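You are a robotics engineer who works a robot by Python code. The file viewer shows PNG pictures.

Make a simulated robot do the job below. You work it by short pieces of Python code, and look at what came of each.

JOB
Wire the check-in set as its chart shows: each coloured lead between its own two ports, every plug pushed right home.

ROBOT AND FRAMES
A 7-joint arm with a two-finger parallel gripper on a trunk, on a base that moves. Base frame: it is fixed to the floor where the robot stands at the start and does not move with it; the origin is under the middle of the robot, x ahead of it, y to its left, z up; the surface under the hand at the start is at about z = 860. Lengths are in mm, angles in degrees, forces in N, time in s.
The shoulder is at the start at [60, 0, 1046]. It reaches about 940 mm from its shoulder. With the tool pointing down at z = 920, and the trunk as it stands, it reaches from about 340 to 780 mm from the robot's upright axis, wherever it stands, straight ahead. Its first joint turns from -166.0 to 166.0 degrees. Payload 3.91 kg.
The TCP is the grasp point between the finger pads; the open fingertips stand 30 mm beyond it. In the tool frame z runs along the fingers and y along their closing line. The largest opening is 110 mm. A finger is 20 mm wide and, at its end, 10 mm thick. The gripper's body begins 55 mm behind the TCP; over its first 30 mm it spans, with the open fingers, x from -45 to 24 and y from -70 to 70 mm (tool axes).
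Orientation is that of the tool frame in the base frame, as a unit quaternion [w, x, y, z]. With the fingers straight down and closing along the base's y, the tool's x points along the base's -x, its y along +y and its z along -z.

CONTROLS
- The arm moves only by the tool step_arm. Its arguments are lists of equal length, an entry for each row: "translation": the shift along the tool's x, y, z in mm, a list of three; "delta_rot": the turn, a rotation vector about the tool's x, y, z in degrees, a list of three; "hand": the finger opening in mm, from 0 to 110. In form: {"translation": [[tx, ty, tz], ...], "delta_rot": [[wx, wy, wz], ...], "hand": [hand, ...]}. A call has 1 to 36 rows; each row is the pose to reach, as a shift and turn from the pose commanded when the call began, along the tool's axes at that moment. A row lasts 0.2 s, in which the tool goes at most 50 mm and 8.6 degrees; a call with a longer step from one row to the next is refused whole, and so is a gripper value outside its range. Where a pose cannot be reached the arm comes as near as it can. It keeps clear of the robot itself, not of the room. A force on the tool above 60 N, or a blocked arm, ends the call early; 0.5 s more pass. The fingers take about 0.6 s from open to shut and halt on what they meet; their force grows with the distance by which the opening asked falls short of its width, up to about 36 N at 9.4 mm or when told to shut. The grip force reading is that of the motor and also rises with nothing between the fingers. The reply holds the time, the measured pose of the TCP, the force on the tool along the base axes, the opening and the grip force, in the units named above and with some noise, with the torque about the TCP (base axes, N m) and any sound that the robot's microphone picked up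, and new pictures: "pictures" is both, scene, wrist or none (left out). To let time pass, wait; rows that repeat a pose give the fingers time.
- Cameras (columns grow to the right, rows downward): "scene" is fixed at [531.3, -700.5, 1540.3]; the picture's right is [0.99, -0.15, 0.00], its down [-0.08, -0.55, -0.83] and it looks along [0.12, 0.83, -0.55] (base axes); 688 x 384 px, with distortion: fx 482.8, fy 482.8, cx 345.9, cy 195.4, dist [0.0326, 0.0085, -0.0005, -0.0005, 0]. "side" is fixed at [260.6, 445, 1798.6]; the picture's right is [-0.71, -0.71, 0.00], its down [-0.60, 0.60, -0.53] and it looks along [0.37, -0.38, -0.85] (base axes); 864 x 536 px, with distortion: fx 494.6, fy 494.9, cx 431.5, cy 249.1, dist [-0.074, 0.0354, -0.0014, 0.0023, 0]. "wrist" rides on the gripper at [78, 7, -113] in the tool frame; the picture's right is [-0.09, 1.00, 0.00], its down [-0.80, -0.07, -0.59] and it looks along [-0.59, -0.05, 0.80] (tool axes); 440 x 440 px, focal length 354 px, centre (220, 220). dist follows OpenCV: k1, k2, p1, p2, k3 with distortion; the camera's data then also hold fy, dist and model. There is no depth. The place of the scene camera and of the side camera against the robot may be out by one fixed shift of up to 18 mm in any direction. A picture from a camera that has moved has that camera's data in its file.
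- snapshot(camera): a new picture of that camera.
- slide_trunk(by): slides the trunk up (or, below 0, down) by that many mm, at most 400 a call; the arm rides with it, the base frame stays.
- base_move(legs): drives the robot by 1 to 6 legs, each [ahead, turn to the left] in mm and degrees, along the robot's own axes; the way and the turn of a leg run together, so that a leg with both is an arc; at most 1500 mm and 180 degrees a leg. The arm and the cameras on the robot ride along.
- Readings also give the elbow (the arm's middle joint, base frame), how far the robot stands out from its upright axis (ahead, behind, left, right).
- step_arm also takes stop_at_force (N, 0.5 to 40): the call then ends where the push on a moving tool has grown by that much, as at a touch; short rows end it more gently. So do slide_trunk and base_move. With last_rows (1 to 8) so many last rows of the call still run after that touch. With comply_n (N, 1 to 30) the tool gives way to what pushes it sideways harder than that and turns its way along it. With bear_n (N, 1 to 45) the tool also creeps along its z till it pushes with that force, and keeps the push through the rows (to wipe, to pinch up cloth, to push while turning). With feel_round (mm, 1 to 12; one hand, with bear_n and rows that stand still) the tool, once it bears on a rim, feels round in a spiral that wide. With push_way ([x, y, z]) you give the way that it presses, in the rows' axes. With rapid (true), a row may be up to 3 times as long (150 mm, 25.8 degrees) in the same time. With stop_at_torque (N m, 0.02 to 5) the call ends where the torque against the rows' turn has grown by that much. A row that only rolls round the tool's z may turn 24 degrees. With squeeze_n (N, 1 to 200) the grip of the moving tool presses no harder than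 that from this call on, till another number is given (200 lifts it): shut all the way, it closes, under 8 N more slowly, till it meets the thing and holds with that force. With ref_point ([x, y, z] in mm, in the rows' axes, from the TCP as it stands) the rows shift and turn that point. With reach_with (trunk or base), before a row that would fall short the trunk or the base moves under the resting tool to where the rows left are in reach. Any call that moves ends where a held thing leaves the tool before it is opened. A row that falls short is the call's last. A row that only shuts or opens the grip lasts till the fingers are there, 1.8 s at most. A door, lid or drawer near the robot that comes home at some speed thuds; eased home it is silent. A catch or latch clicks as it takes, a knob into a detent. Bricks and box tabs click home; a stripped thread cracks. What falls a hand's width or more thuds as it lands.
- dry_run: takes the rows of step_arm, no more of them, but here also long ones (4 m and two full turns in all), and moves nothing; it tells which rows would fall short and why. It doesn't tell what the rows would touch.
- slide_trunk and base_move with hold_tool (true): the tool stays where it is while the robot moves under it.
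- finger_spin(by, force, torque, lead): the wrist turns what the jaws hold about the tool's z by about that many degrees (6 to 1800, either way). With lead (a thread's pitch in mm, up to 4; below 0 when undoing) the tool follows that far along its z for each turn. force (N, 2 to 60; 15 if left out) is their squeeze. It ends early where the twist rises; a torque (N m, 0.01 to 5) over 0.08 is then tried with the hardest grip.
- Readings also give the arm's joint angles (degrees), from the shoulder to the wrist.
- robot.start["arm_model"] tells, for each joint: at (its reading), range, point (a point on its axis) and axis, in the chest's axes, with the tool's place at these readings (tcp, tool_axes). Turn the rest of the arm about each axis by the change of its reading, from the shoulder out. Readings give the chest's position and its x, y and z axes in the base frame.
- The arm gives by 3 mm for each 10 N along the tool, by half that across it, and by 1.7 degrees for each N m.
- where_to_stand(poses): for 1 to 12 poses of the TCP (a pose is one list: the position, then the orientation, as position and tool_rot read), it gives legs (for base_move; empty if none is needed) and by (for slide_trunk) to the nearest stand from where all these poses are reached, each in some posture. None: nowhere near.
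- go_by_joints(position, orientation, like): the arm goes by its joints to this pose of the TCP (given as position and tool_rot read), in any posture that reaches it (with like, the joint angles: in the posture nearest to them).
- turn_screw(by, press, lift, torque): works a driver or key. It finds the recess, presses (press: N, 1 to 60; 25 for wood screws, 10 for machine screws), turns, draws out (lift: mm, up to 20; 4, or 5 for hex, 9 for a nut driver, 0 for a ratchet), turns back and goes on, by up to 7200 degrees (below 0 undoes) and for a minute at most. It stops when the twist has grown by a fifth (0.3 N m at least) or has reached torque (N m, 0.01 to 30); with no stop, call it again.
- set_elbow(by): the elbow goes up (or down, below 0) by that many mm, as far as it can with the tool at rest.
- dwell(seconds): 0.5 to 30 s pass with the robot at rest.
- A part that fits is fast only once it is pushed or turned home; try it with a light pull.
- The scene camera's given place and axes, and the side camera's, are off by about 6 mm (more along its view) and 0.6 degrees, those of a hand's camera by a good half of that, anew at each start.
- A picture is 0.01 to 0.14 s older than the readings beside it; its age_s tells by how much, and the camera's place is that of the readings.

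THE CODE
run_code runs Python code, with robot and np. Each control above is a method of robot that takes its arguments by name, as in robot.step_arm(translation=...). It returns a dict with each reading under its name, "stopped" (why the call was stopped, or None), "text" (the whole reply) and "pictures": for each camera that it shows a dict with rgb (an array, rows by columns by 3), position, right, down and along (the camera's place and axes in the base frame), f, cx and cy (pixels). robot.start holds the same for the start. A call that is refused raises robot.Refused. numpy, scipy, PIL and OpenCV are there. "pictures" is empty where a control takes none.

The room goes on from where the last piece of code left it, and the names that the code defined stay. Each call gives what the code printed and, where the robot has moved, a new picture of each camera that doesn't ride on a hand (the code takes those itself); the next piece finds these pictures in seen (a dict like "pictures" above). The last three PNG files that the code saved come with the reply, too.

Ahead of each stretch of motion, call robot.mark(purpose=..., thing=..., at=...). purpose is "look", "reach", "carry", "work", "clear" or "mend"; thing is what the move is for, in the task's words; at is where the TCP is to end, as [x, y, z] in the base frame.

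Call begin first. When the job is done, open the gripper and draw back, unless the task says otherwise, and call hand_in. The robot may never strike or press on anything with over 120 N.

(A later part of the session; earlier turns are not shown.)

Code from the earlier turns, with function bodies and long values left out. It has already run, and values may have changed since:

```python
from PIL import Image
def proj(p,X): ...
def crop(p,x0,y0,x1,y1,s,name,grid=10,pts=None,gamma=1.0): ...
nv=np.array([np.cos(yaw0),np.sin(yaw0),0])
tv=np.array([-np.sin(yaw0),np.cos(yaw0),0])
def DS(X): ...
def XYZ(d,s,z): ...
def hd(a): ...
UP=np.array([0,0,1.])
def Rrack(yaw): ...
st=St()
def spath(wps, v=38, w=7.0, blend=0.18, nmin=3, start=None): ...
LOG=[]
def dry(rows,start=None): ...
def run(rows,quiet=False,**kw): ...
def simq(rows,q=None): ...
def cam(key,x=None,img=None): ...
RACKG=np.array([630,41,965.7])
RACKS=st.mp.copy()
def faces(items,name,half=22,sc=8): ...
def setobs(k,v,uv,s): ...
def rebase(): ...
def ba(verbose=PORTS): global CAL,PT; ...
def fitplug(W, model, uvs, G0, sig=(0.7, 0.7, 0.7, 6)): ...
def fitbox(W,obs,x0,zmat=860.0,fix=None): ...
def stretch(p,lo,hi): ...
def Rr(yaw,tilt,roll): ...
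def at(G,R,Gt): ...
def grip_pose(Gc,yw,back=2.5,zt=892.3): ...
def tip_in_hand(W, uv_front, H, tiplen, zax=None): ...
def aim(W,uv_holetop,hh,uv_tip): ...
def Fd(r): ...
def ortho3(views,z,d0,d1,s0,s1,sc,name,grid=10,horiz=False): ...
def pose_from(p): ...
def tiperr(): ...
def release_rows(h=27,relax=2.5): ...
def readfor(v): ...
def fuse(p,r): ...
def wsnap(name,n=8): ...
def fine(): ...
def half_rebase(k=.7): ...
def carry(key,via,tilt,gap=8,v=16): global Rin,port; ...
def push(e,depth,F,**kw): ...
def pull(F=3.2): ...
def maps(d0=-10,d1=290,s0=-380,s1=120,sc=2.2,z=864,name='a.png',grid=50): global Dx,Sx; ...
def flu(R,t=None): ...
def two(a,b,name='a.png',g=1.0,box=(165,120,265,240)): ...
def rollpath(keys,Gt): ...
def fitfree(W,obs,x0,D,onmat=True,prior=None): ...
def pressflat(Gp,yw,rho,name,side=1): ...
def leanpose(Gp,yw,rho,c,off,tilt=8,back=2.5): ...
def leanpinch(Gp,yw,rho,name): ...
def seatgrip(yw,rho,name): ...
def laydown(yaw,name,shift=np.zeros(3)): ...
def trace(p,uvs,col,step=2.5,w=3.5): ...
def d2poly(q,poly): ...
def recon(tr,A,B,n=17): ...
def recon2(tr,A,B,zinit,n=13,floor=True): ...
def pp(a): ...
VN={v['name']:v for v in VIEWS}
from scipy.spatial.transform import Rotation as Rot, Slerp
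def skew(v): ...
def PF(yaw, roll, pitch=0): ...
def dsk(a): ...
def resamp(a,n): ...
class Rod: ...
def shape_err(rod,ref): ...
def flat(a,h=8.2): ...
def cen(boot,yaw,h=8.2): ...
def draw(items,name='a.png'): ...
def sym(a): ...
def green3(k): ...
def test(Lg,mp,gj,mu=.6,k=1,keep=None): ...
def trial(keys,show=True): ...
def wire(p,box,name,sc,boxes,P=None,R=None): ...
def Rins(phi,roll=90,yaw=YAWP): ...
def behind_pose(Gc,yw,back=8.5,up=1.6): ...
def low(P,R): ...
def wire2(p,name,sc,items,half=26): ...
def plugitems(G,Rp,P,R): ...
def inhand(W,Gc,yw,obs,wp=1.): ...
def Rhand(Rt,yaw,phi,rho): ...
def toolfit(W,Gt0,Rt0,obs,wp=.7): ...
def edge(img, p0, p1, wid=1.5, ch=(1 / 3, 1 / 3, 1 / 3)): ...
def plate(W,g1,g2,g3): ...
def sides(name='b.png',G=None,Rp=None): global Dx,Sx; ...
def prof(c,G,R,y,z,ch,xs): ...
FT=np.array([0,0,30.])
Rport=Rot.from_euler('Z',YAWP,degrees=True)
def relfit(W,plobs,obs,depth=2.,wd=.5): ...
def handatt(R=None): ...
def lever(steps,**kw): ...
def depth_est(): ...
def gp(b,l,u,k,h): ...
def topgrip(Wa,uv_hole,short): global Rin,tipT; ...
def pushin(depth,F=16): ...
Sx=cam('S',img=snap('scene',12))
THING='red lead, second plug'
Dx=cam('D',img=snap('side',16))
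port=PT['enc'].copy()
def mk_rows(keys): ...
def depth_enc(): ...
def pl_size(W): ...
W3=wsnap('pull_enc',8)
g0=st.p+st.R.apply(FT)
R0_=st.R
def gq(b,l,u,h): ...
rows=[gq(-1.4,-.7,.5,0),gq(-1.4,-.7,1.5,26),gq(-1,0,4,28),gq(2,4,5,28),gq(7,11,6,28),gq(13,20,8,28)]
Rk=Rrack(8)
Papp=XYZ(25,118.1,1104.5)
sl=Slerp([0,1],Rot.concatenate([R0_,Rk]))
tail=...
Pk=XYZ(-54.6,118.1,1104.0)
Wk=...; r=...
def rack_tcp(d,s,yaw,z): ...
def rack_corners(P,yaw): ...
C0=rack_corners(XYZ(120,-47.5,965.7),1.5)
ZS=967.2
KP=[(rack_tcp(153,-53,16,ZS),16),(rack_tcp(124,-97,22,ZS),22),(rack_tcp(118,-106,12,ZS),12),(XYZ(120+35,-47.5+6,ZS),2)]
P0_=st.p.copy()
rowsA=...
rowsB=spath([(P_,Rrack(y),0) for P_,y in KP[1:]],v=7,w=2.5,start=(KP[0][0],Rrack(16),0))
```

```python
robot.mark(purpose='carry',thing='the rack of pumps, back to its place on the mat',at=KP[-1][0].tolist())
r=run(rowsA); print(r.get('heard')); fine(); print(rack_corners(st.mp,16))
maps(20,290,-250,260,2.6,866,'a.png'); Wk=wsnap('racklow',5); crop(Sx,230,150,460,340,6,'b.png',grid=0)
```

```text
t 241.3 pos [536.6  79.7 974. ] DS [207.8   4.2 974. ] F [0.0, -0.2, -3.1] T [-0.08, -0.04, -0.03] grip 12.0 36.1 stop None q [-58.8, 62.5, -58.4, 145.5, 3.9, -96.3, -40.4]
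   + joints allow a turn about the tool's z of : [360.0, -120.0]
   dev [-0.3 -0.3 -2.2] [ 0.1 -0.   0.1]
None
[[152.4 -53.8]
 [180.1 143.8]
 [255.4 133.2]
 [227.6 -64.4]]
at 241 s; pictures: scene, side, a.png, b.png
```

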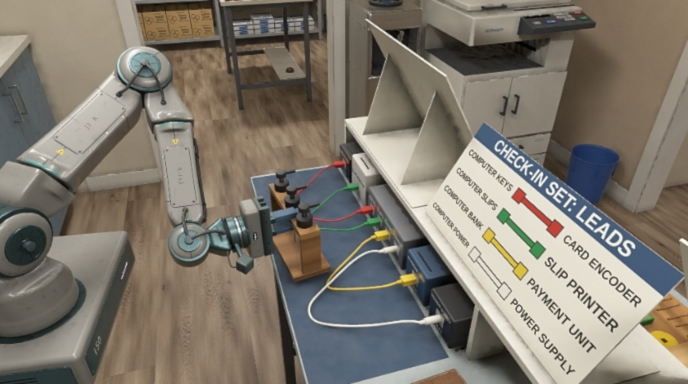

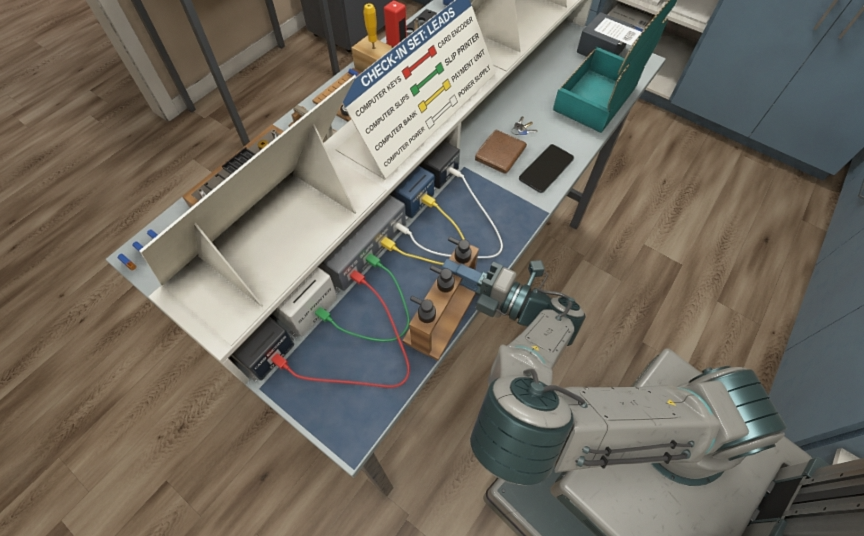

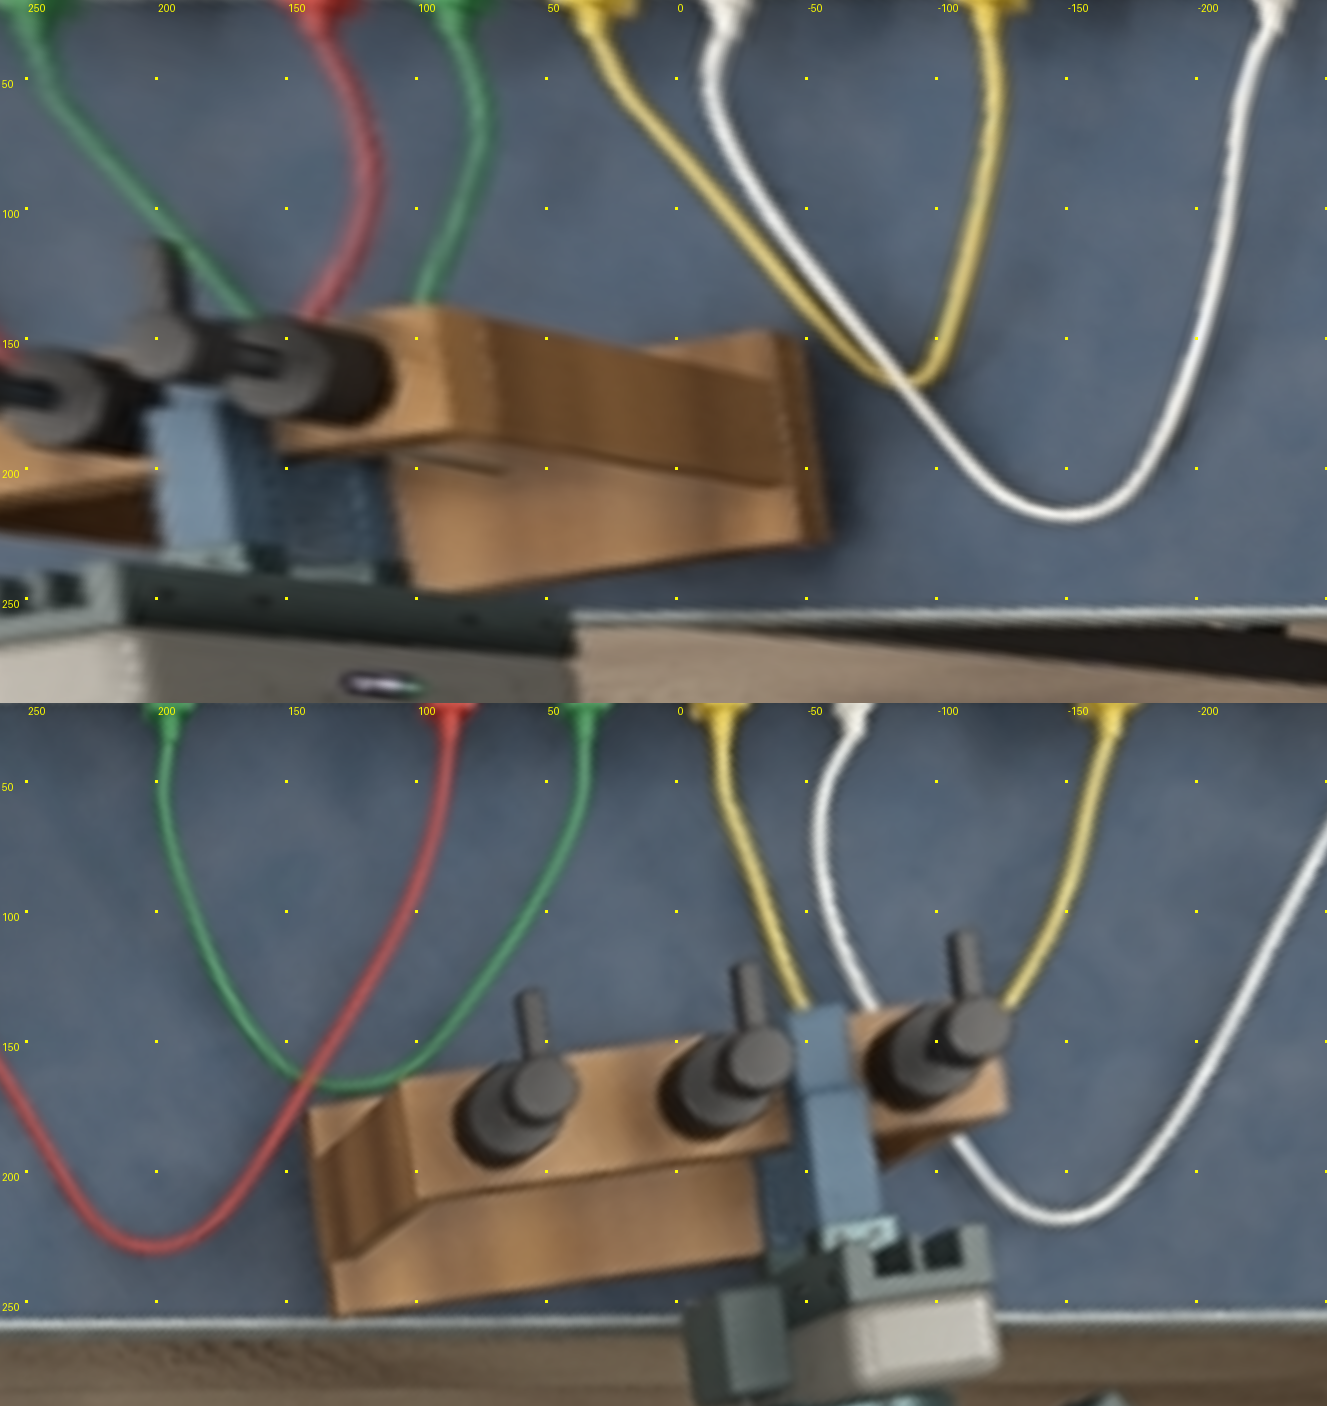

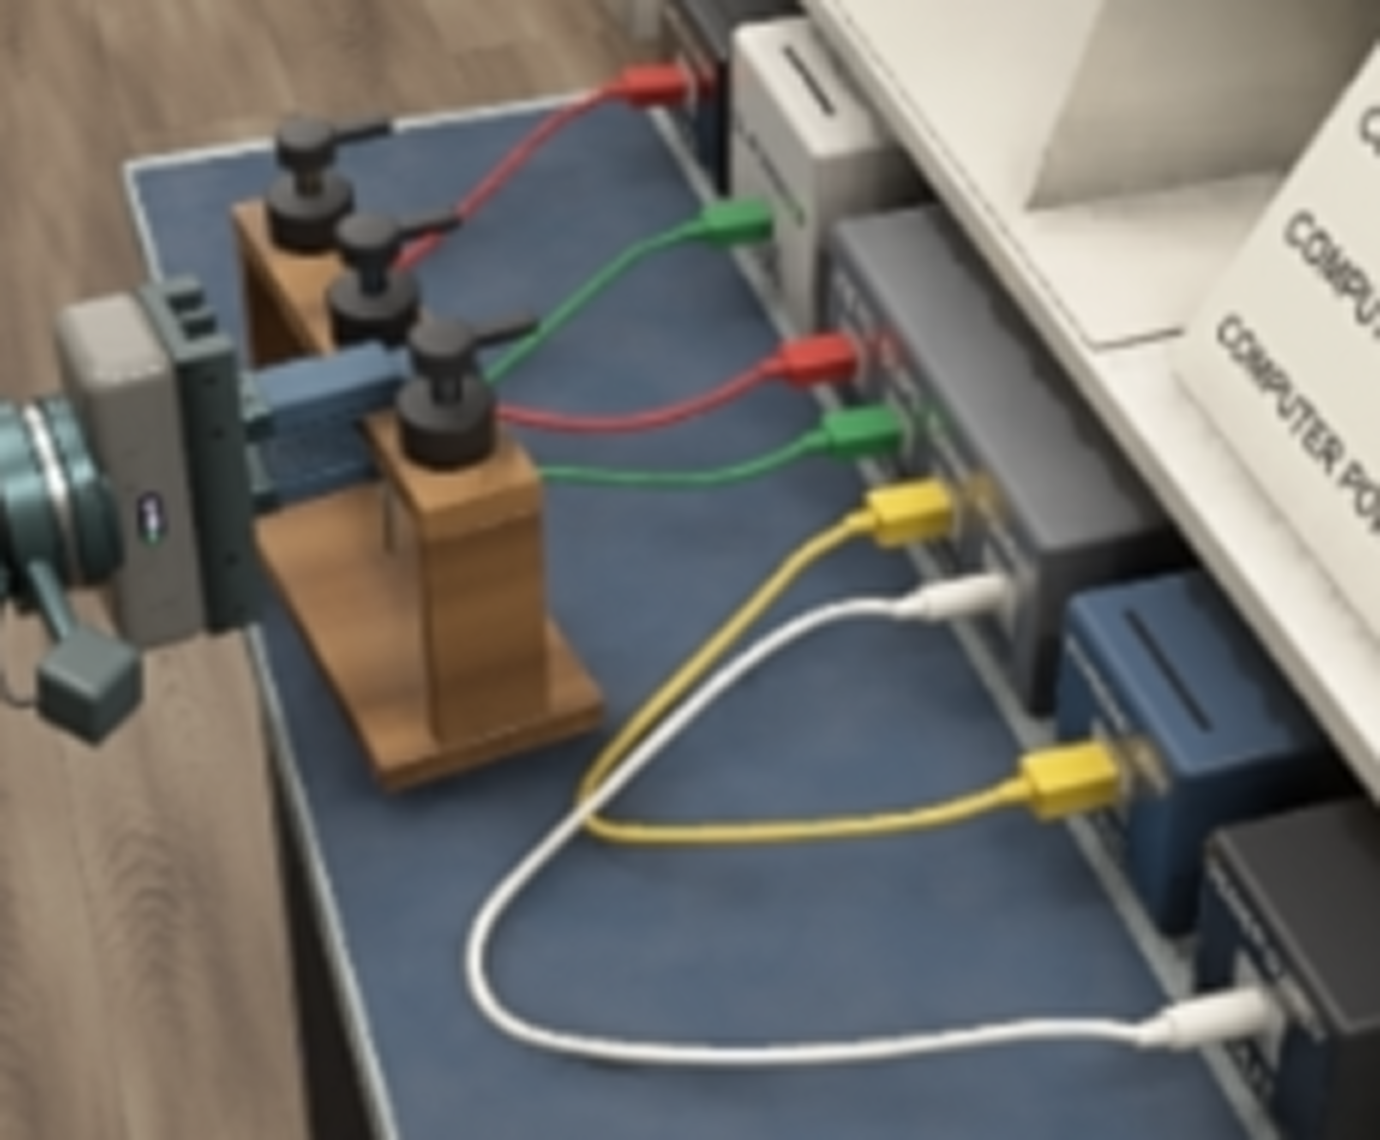

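```python
bias=st.p[2]-st.mp[2]; print(bias); bias=np.clip(.5*(bias+1.7),1,2.5)
zc=966.9+bias; up_=UP*(zc-ZS)
rows=[(KP[0][0]+up_+UP*z,Rrack(16),0) for z in (5,2,.4)]+[(p+up_,R,h) for p,R,h in rowsB]
r=run(rows[:12],stop_at_force=6); print(r.get('heard'))
maps(20,290,-250,260,2.6,866,'a.png'); crop(Sx,230,150,460,340,6,'b.png',grid=0)
```

```text
2.4223724392682016
t 244.5 pos [568.   37.  969.1] DS [182.7 -42.4 969.1] F [-0.6, -0.1, -4.0] T [-0.1, -0.01, 0.01] grip 12.0 35.9 stop None q [-47.9, 67.4, -60.9, 139.0, -4.5, -104.5, -37.2]
   + joints allow a turn about the tool's z of : [360.0, -120.0]
   dev [0.8 0.6 0.1] [ 0.1 -0.2  0.3]
None
at 245 s; pictures: scene, side, a.png, b.png
```

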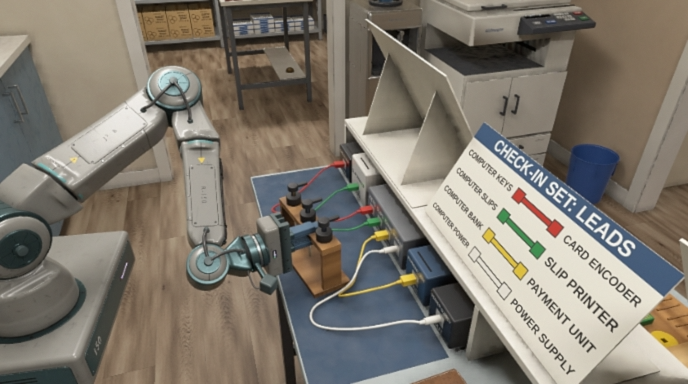

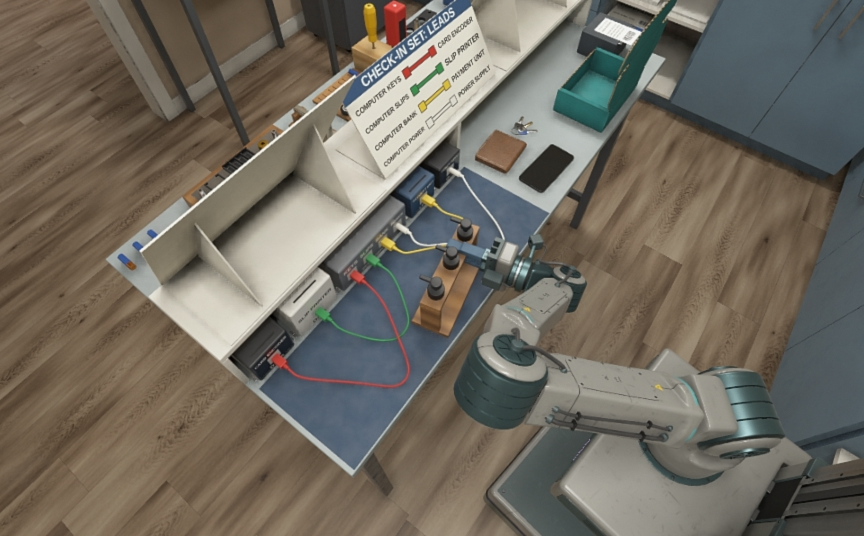

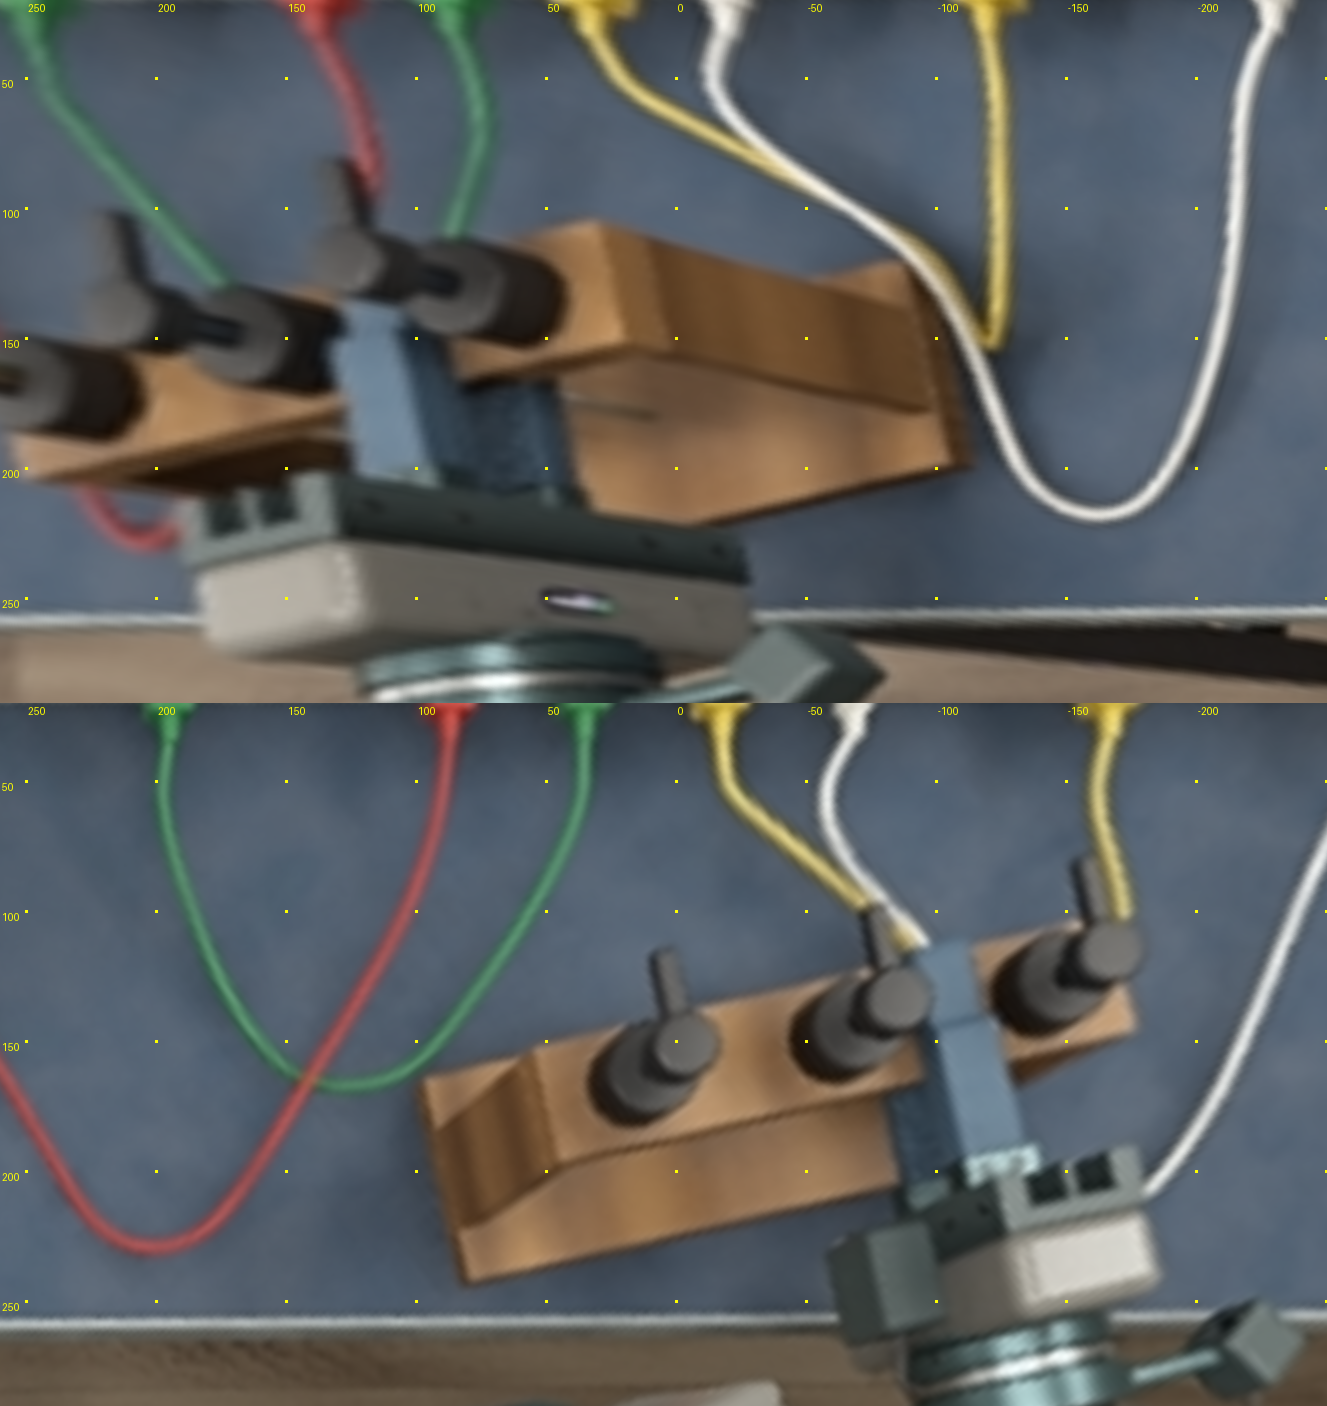

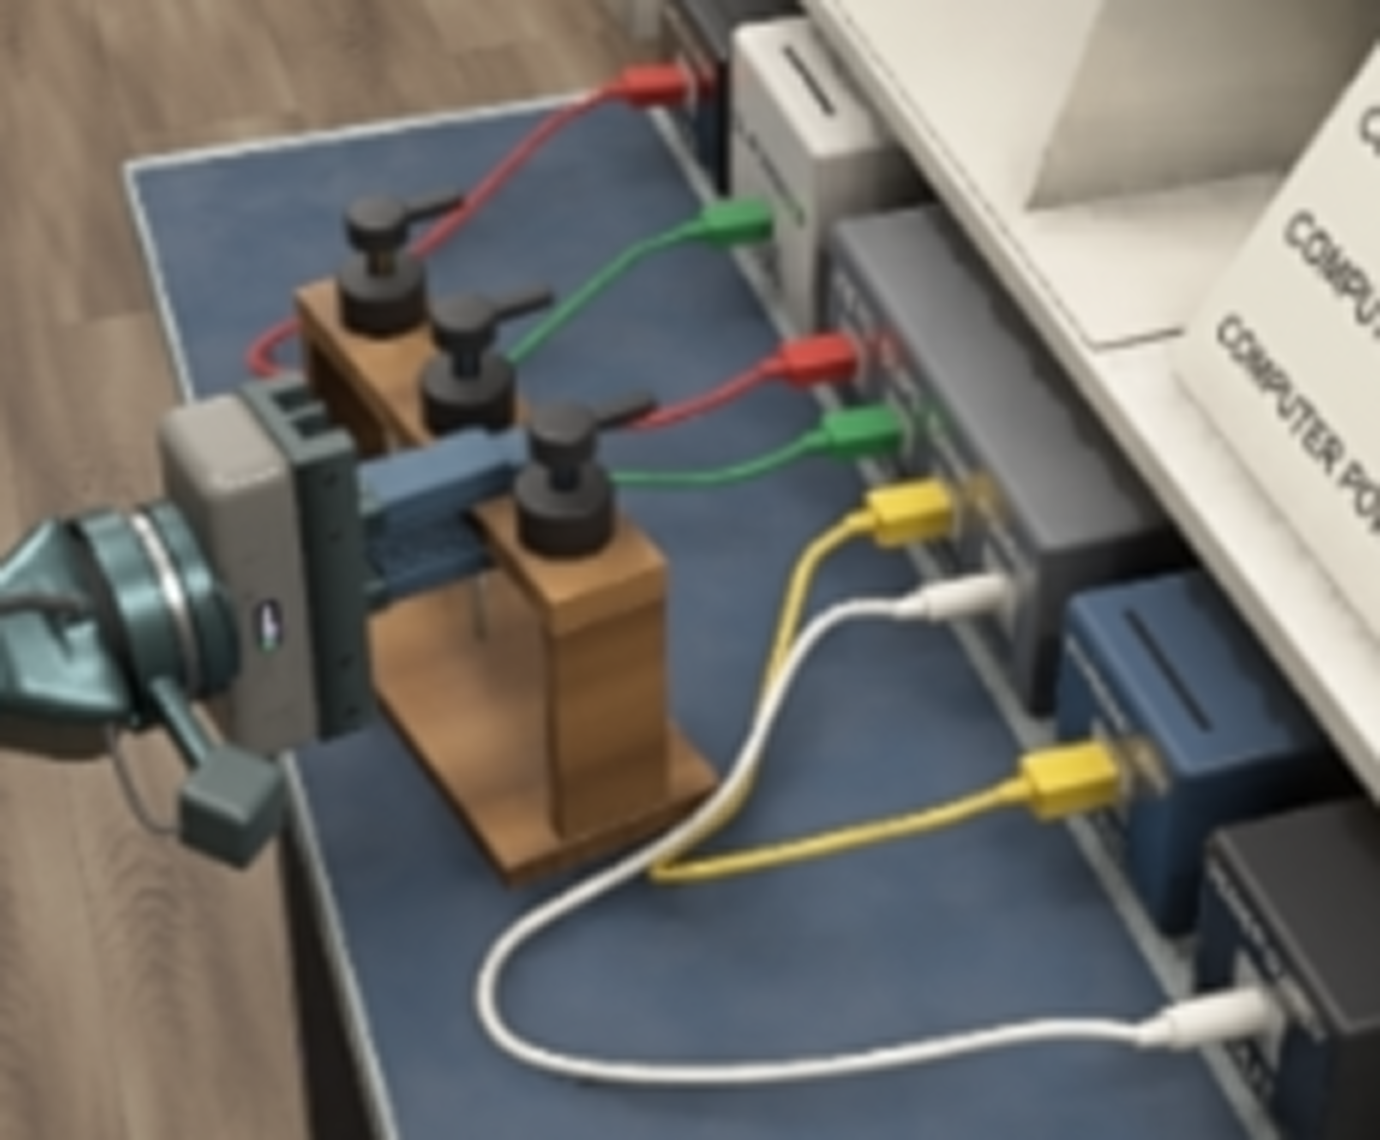

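```python
fine(); dz=np.clip(st.mp[2]-967.0,0,2); print(st.mp,dz)
rest=[(p-UP*dz,R,h) for p,R,h in rows[12:]]
r=run(rest,stop_at_force=6); print(r.get('heard')); fine()
print(np.linalg.norm(rack_corners(st.mp,2)-C0,axis=1))
maps(20,290,-250,260,2.6,866,'a.png'); crop(Sx,230,150,460,340,6,'b.png',grid=0); Wk=wsnap('rackin',5); crop(Wk,0,0,440,300,2.5,'c.png',grid=0)
```

```text
[568.3  37.  967.8] 0.8181863762217745
t 246.6 pos [596.2  42.5 967.3] DS [154.  -40.9 967.3] F [0.3, -0.6, -2.0] T [-0.08, 0.03, 0.03] grip 12.0 36.2 stop None q [-56.3, 62.6, -56.8, 136.6, 12.7, -79.0, -42.7]
   + joints allow a turn about the tool's z of : [360.0, -120.0]
   dev [ 0.9  0.7 -0.8] [0.3 0.2 0.2]
None
[34.1 35.8 35.8 34. ]
at 247 s; pictures: scene, side, a.png, b.png, c.png
```

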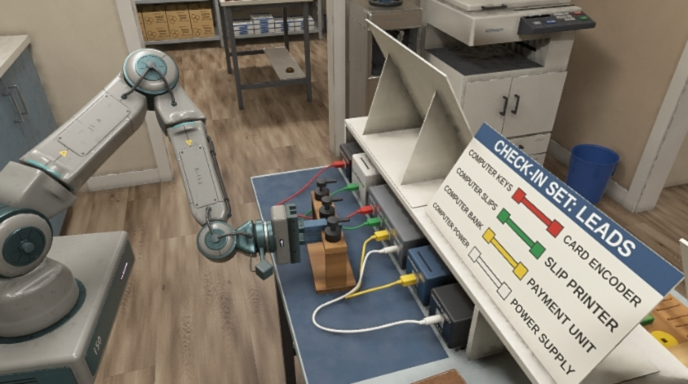

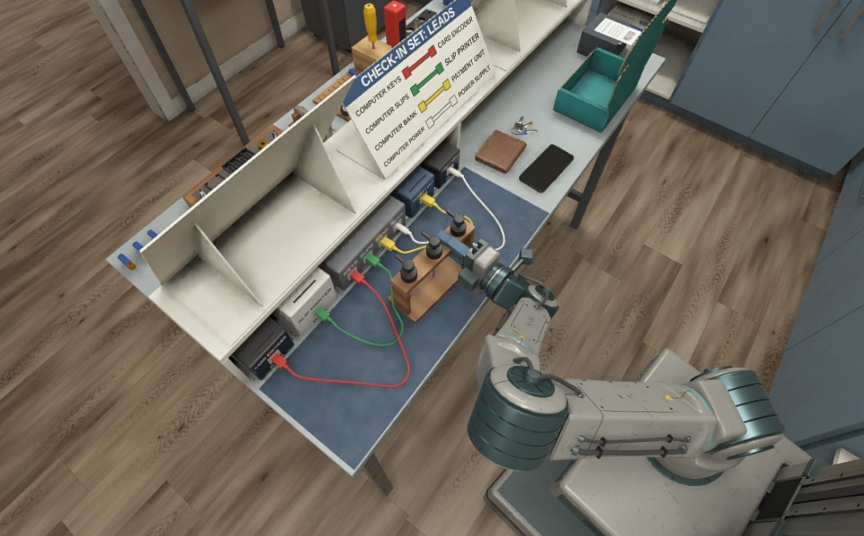

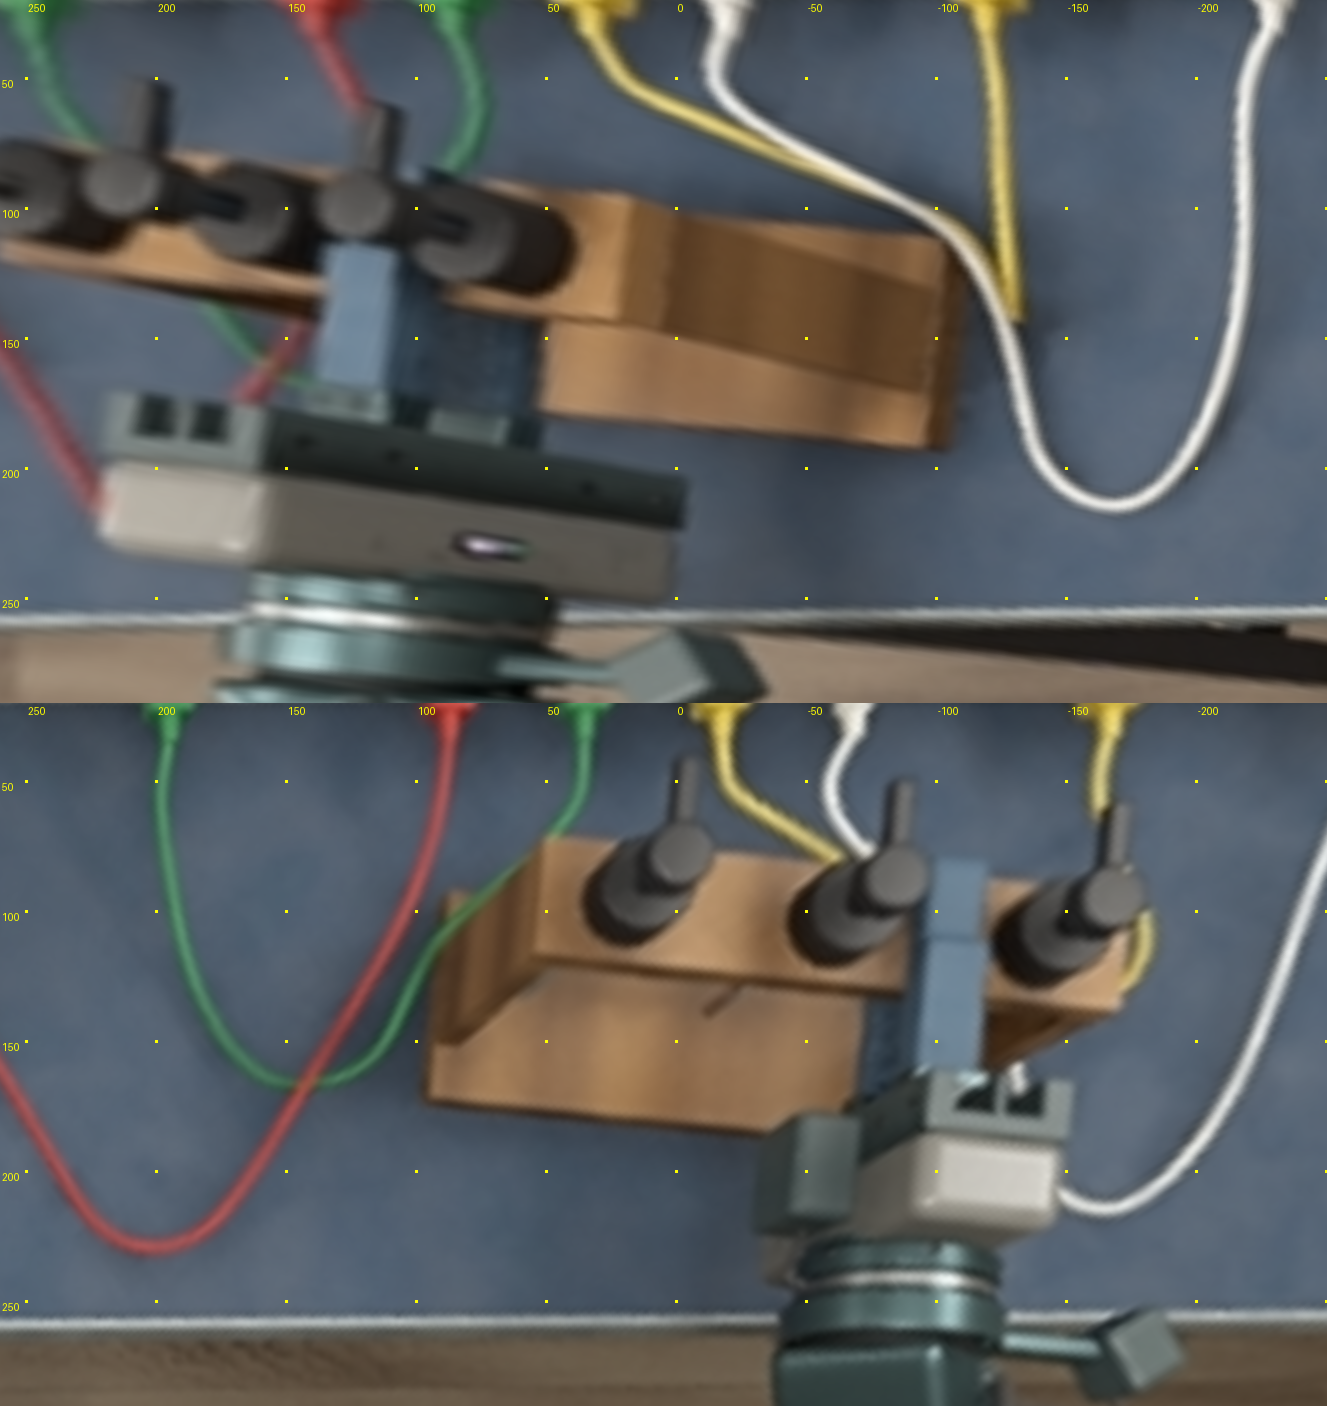

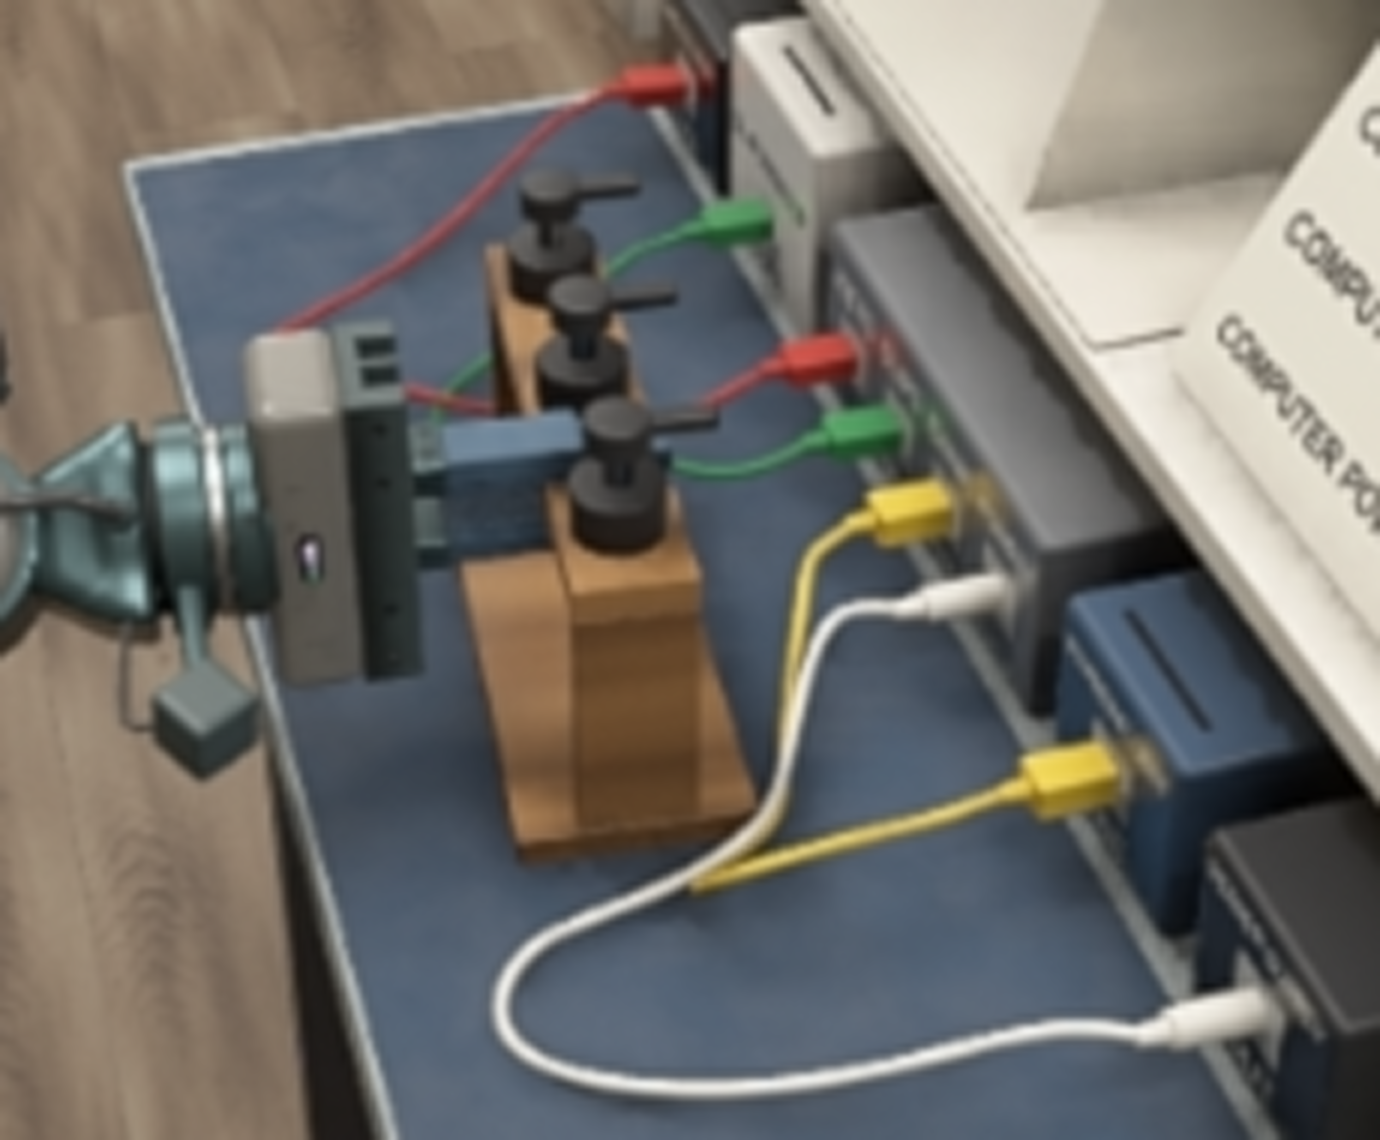

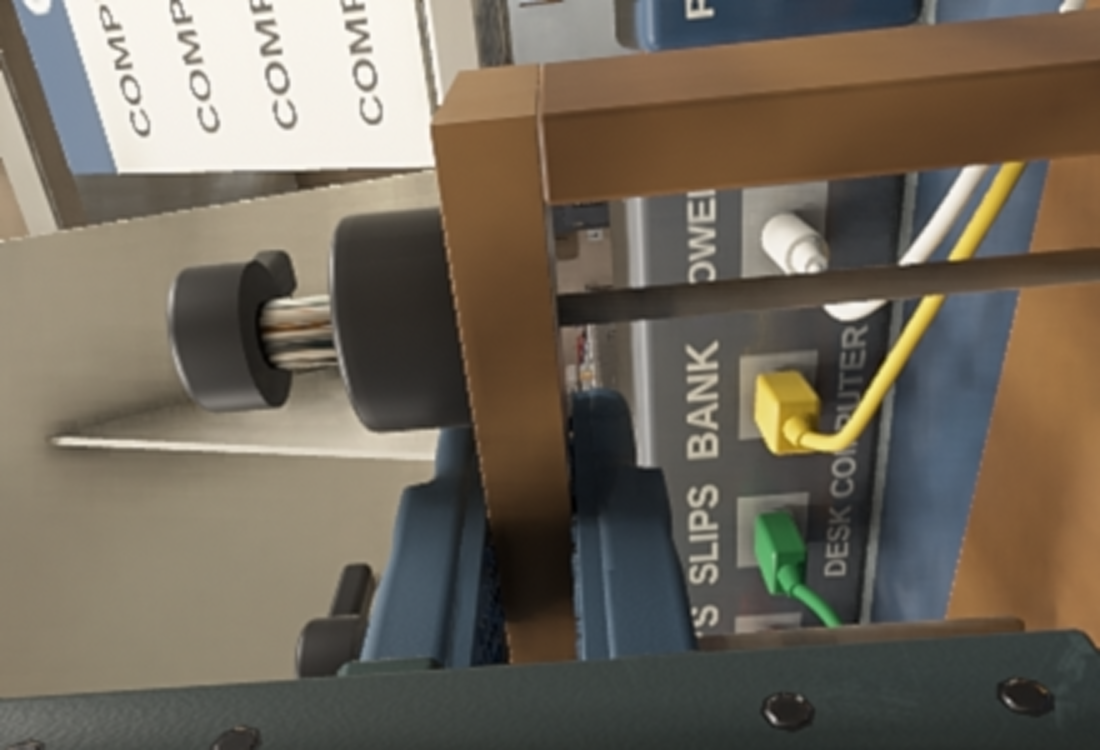

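```python
P=st.p.copy(); R=st.R
r=run([(P-UP*z,R,0) for z in (.8,1.6,2.3,3.0,3.6)],stop_at_force=3.5); fine(); print(st.mp)
if r['ft_force'][2]>-1.6 and st.mp[2]<967:
    P=st.p.copy(); R=st.R; Pe=P-hd(2)*78+UP*105+hd(92)*25
    rows=[(P,R,38)]+spath([(P-hd(2)*56+UP*1,R,40),(Pe,R,70)],v=16,start=(P,R,38))
    t=dry(rows); print(t); print(np.array([DS(p) for p,R_,h in rows]).T)
    if 'every row' in t:
        robot.mark(purpose='clear',thing='the rack of pumps',at=Pe.tolist())
        r=run(rows); print(r.get('heard'))
maps(-10,290,-300,400,2.2,864,'a.png'); crop(Sx,230,150,460,340,6,'b.png',grid=0); crop(Dx,230,150,570,440,4.5,'c.png',grid=0)
```

```text
t 248.0 pos [596.2  42.5 966.1] DS [154.  -40.9 966.1] F [-0.2, 0.7, -2.6] T [-0.09, 0.03, 0.02] grip 12.0 36.1 stop stopped in row 4: the force on the tool changed by as much as was asked; the commanded pose now lies on the row's line, as far along as the tool got q [-56.7, 63.3, -57.3, 136.5, 12.9, -78.9, -41.9]
   + joints allow a turn about the tool's z of : [360.0, -120.0]
   + stopped in row 4 : the force on the tool changed by as much as was asked; the commanded pose now lies on the row's line, as far along as the tool got
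   dev [0.9 0.7 1.6] [0.2 0.2 0.3]
[596.6  42.5 965.9]
at 248 s; pictures: scene, side, a.png, b.png, c.png
```

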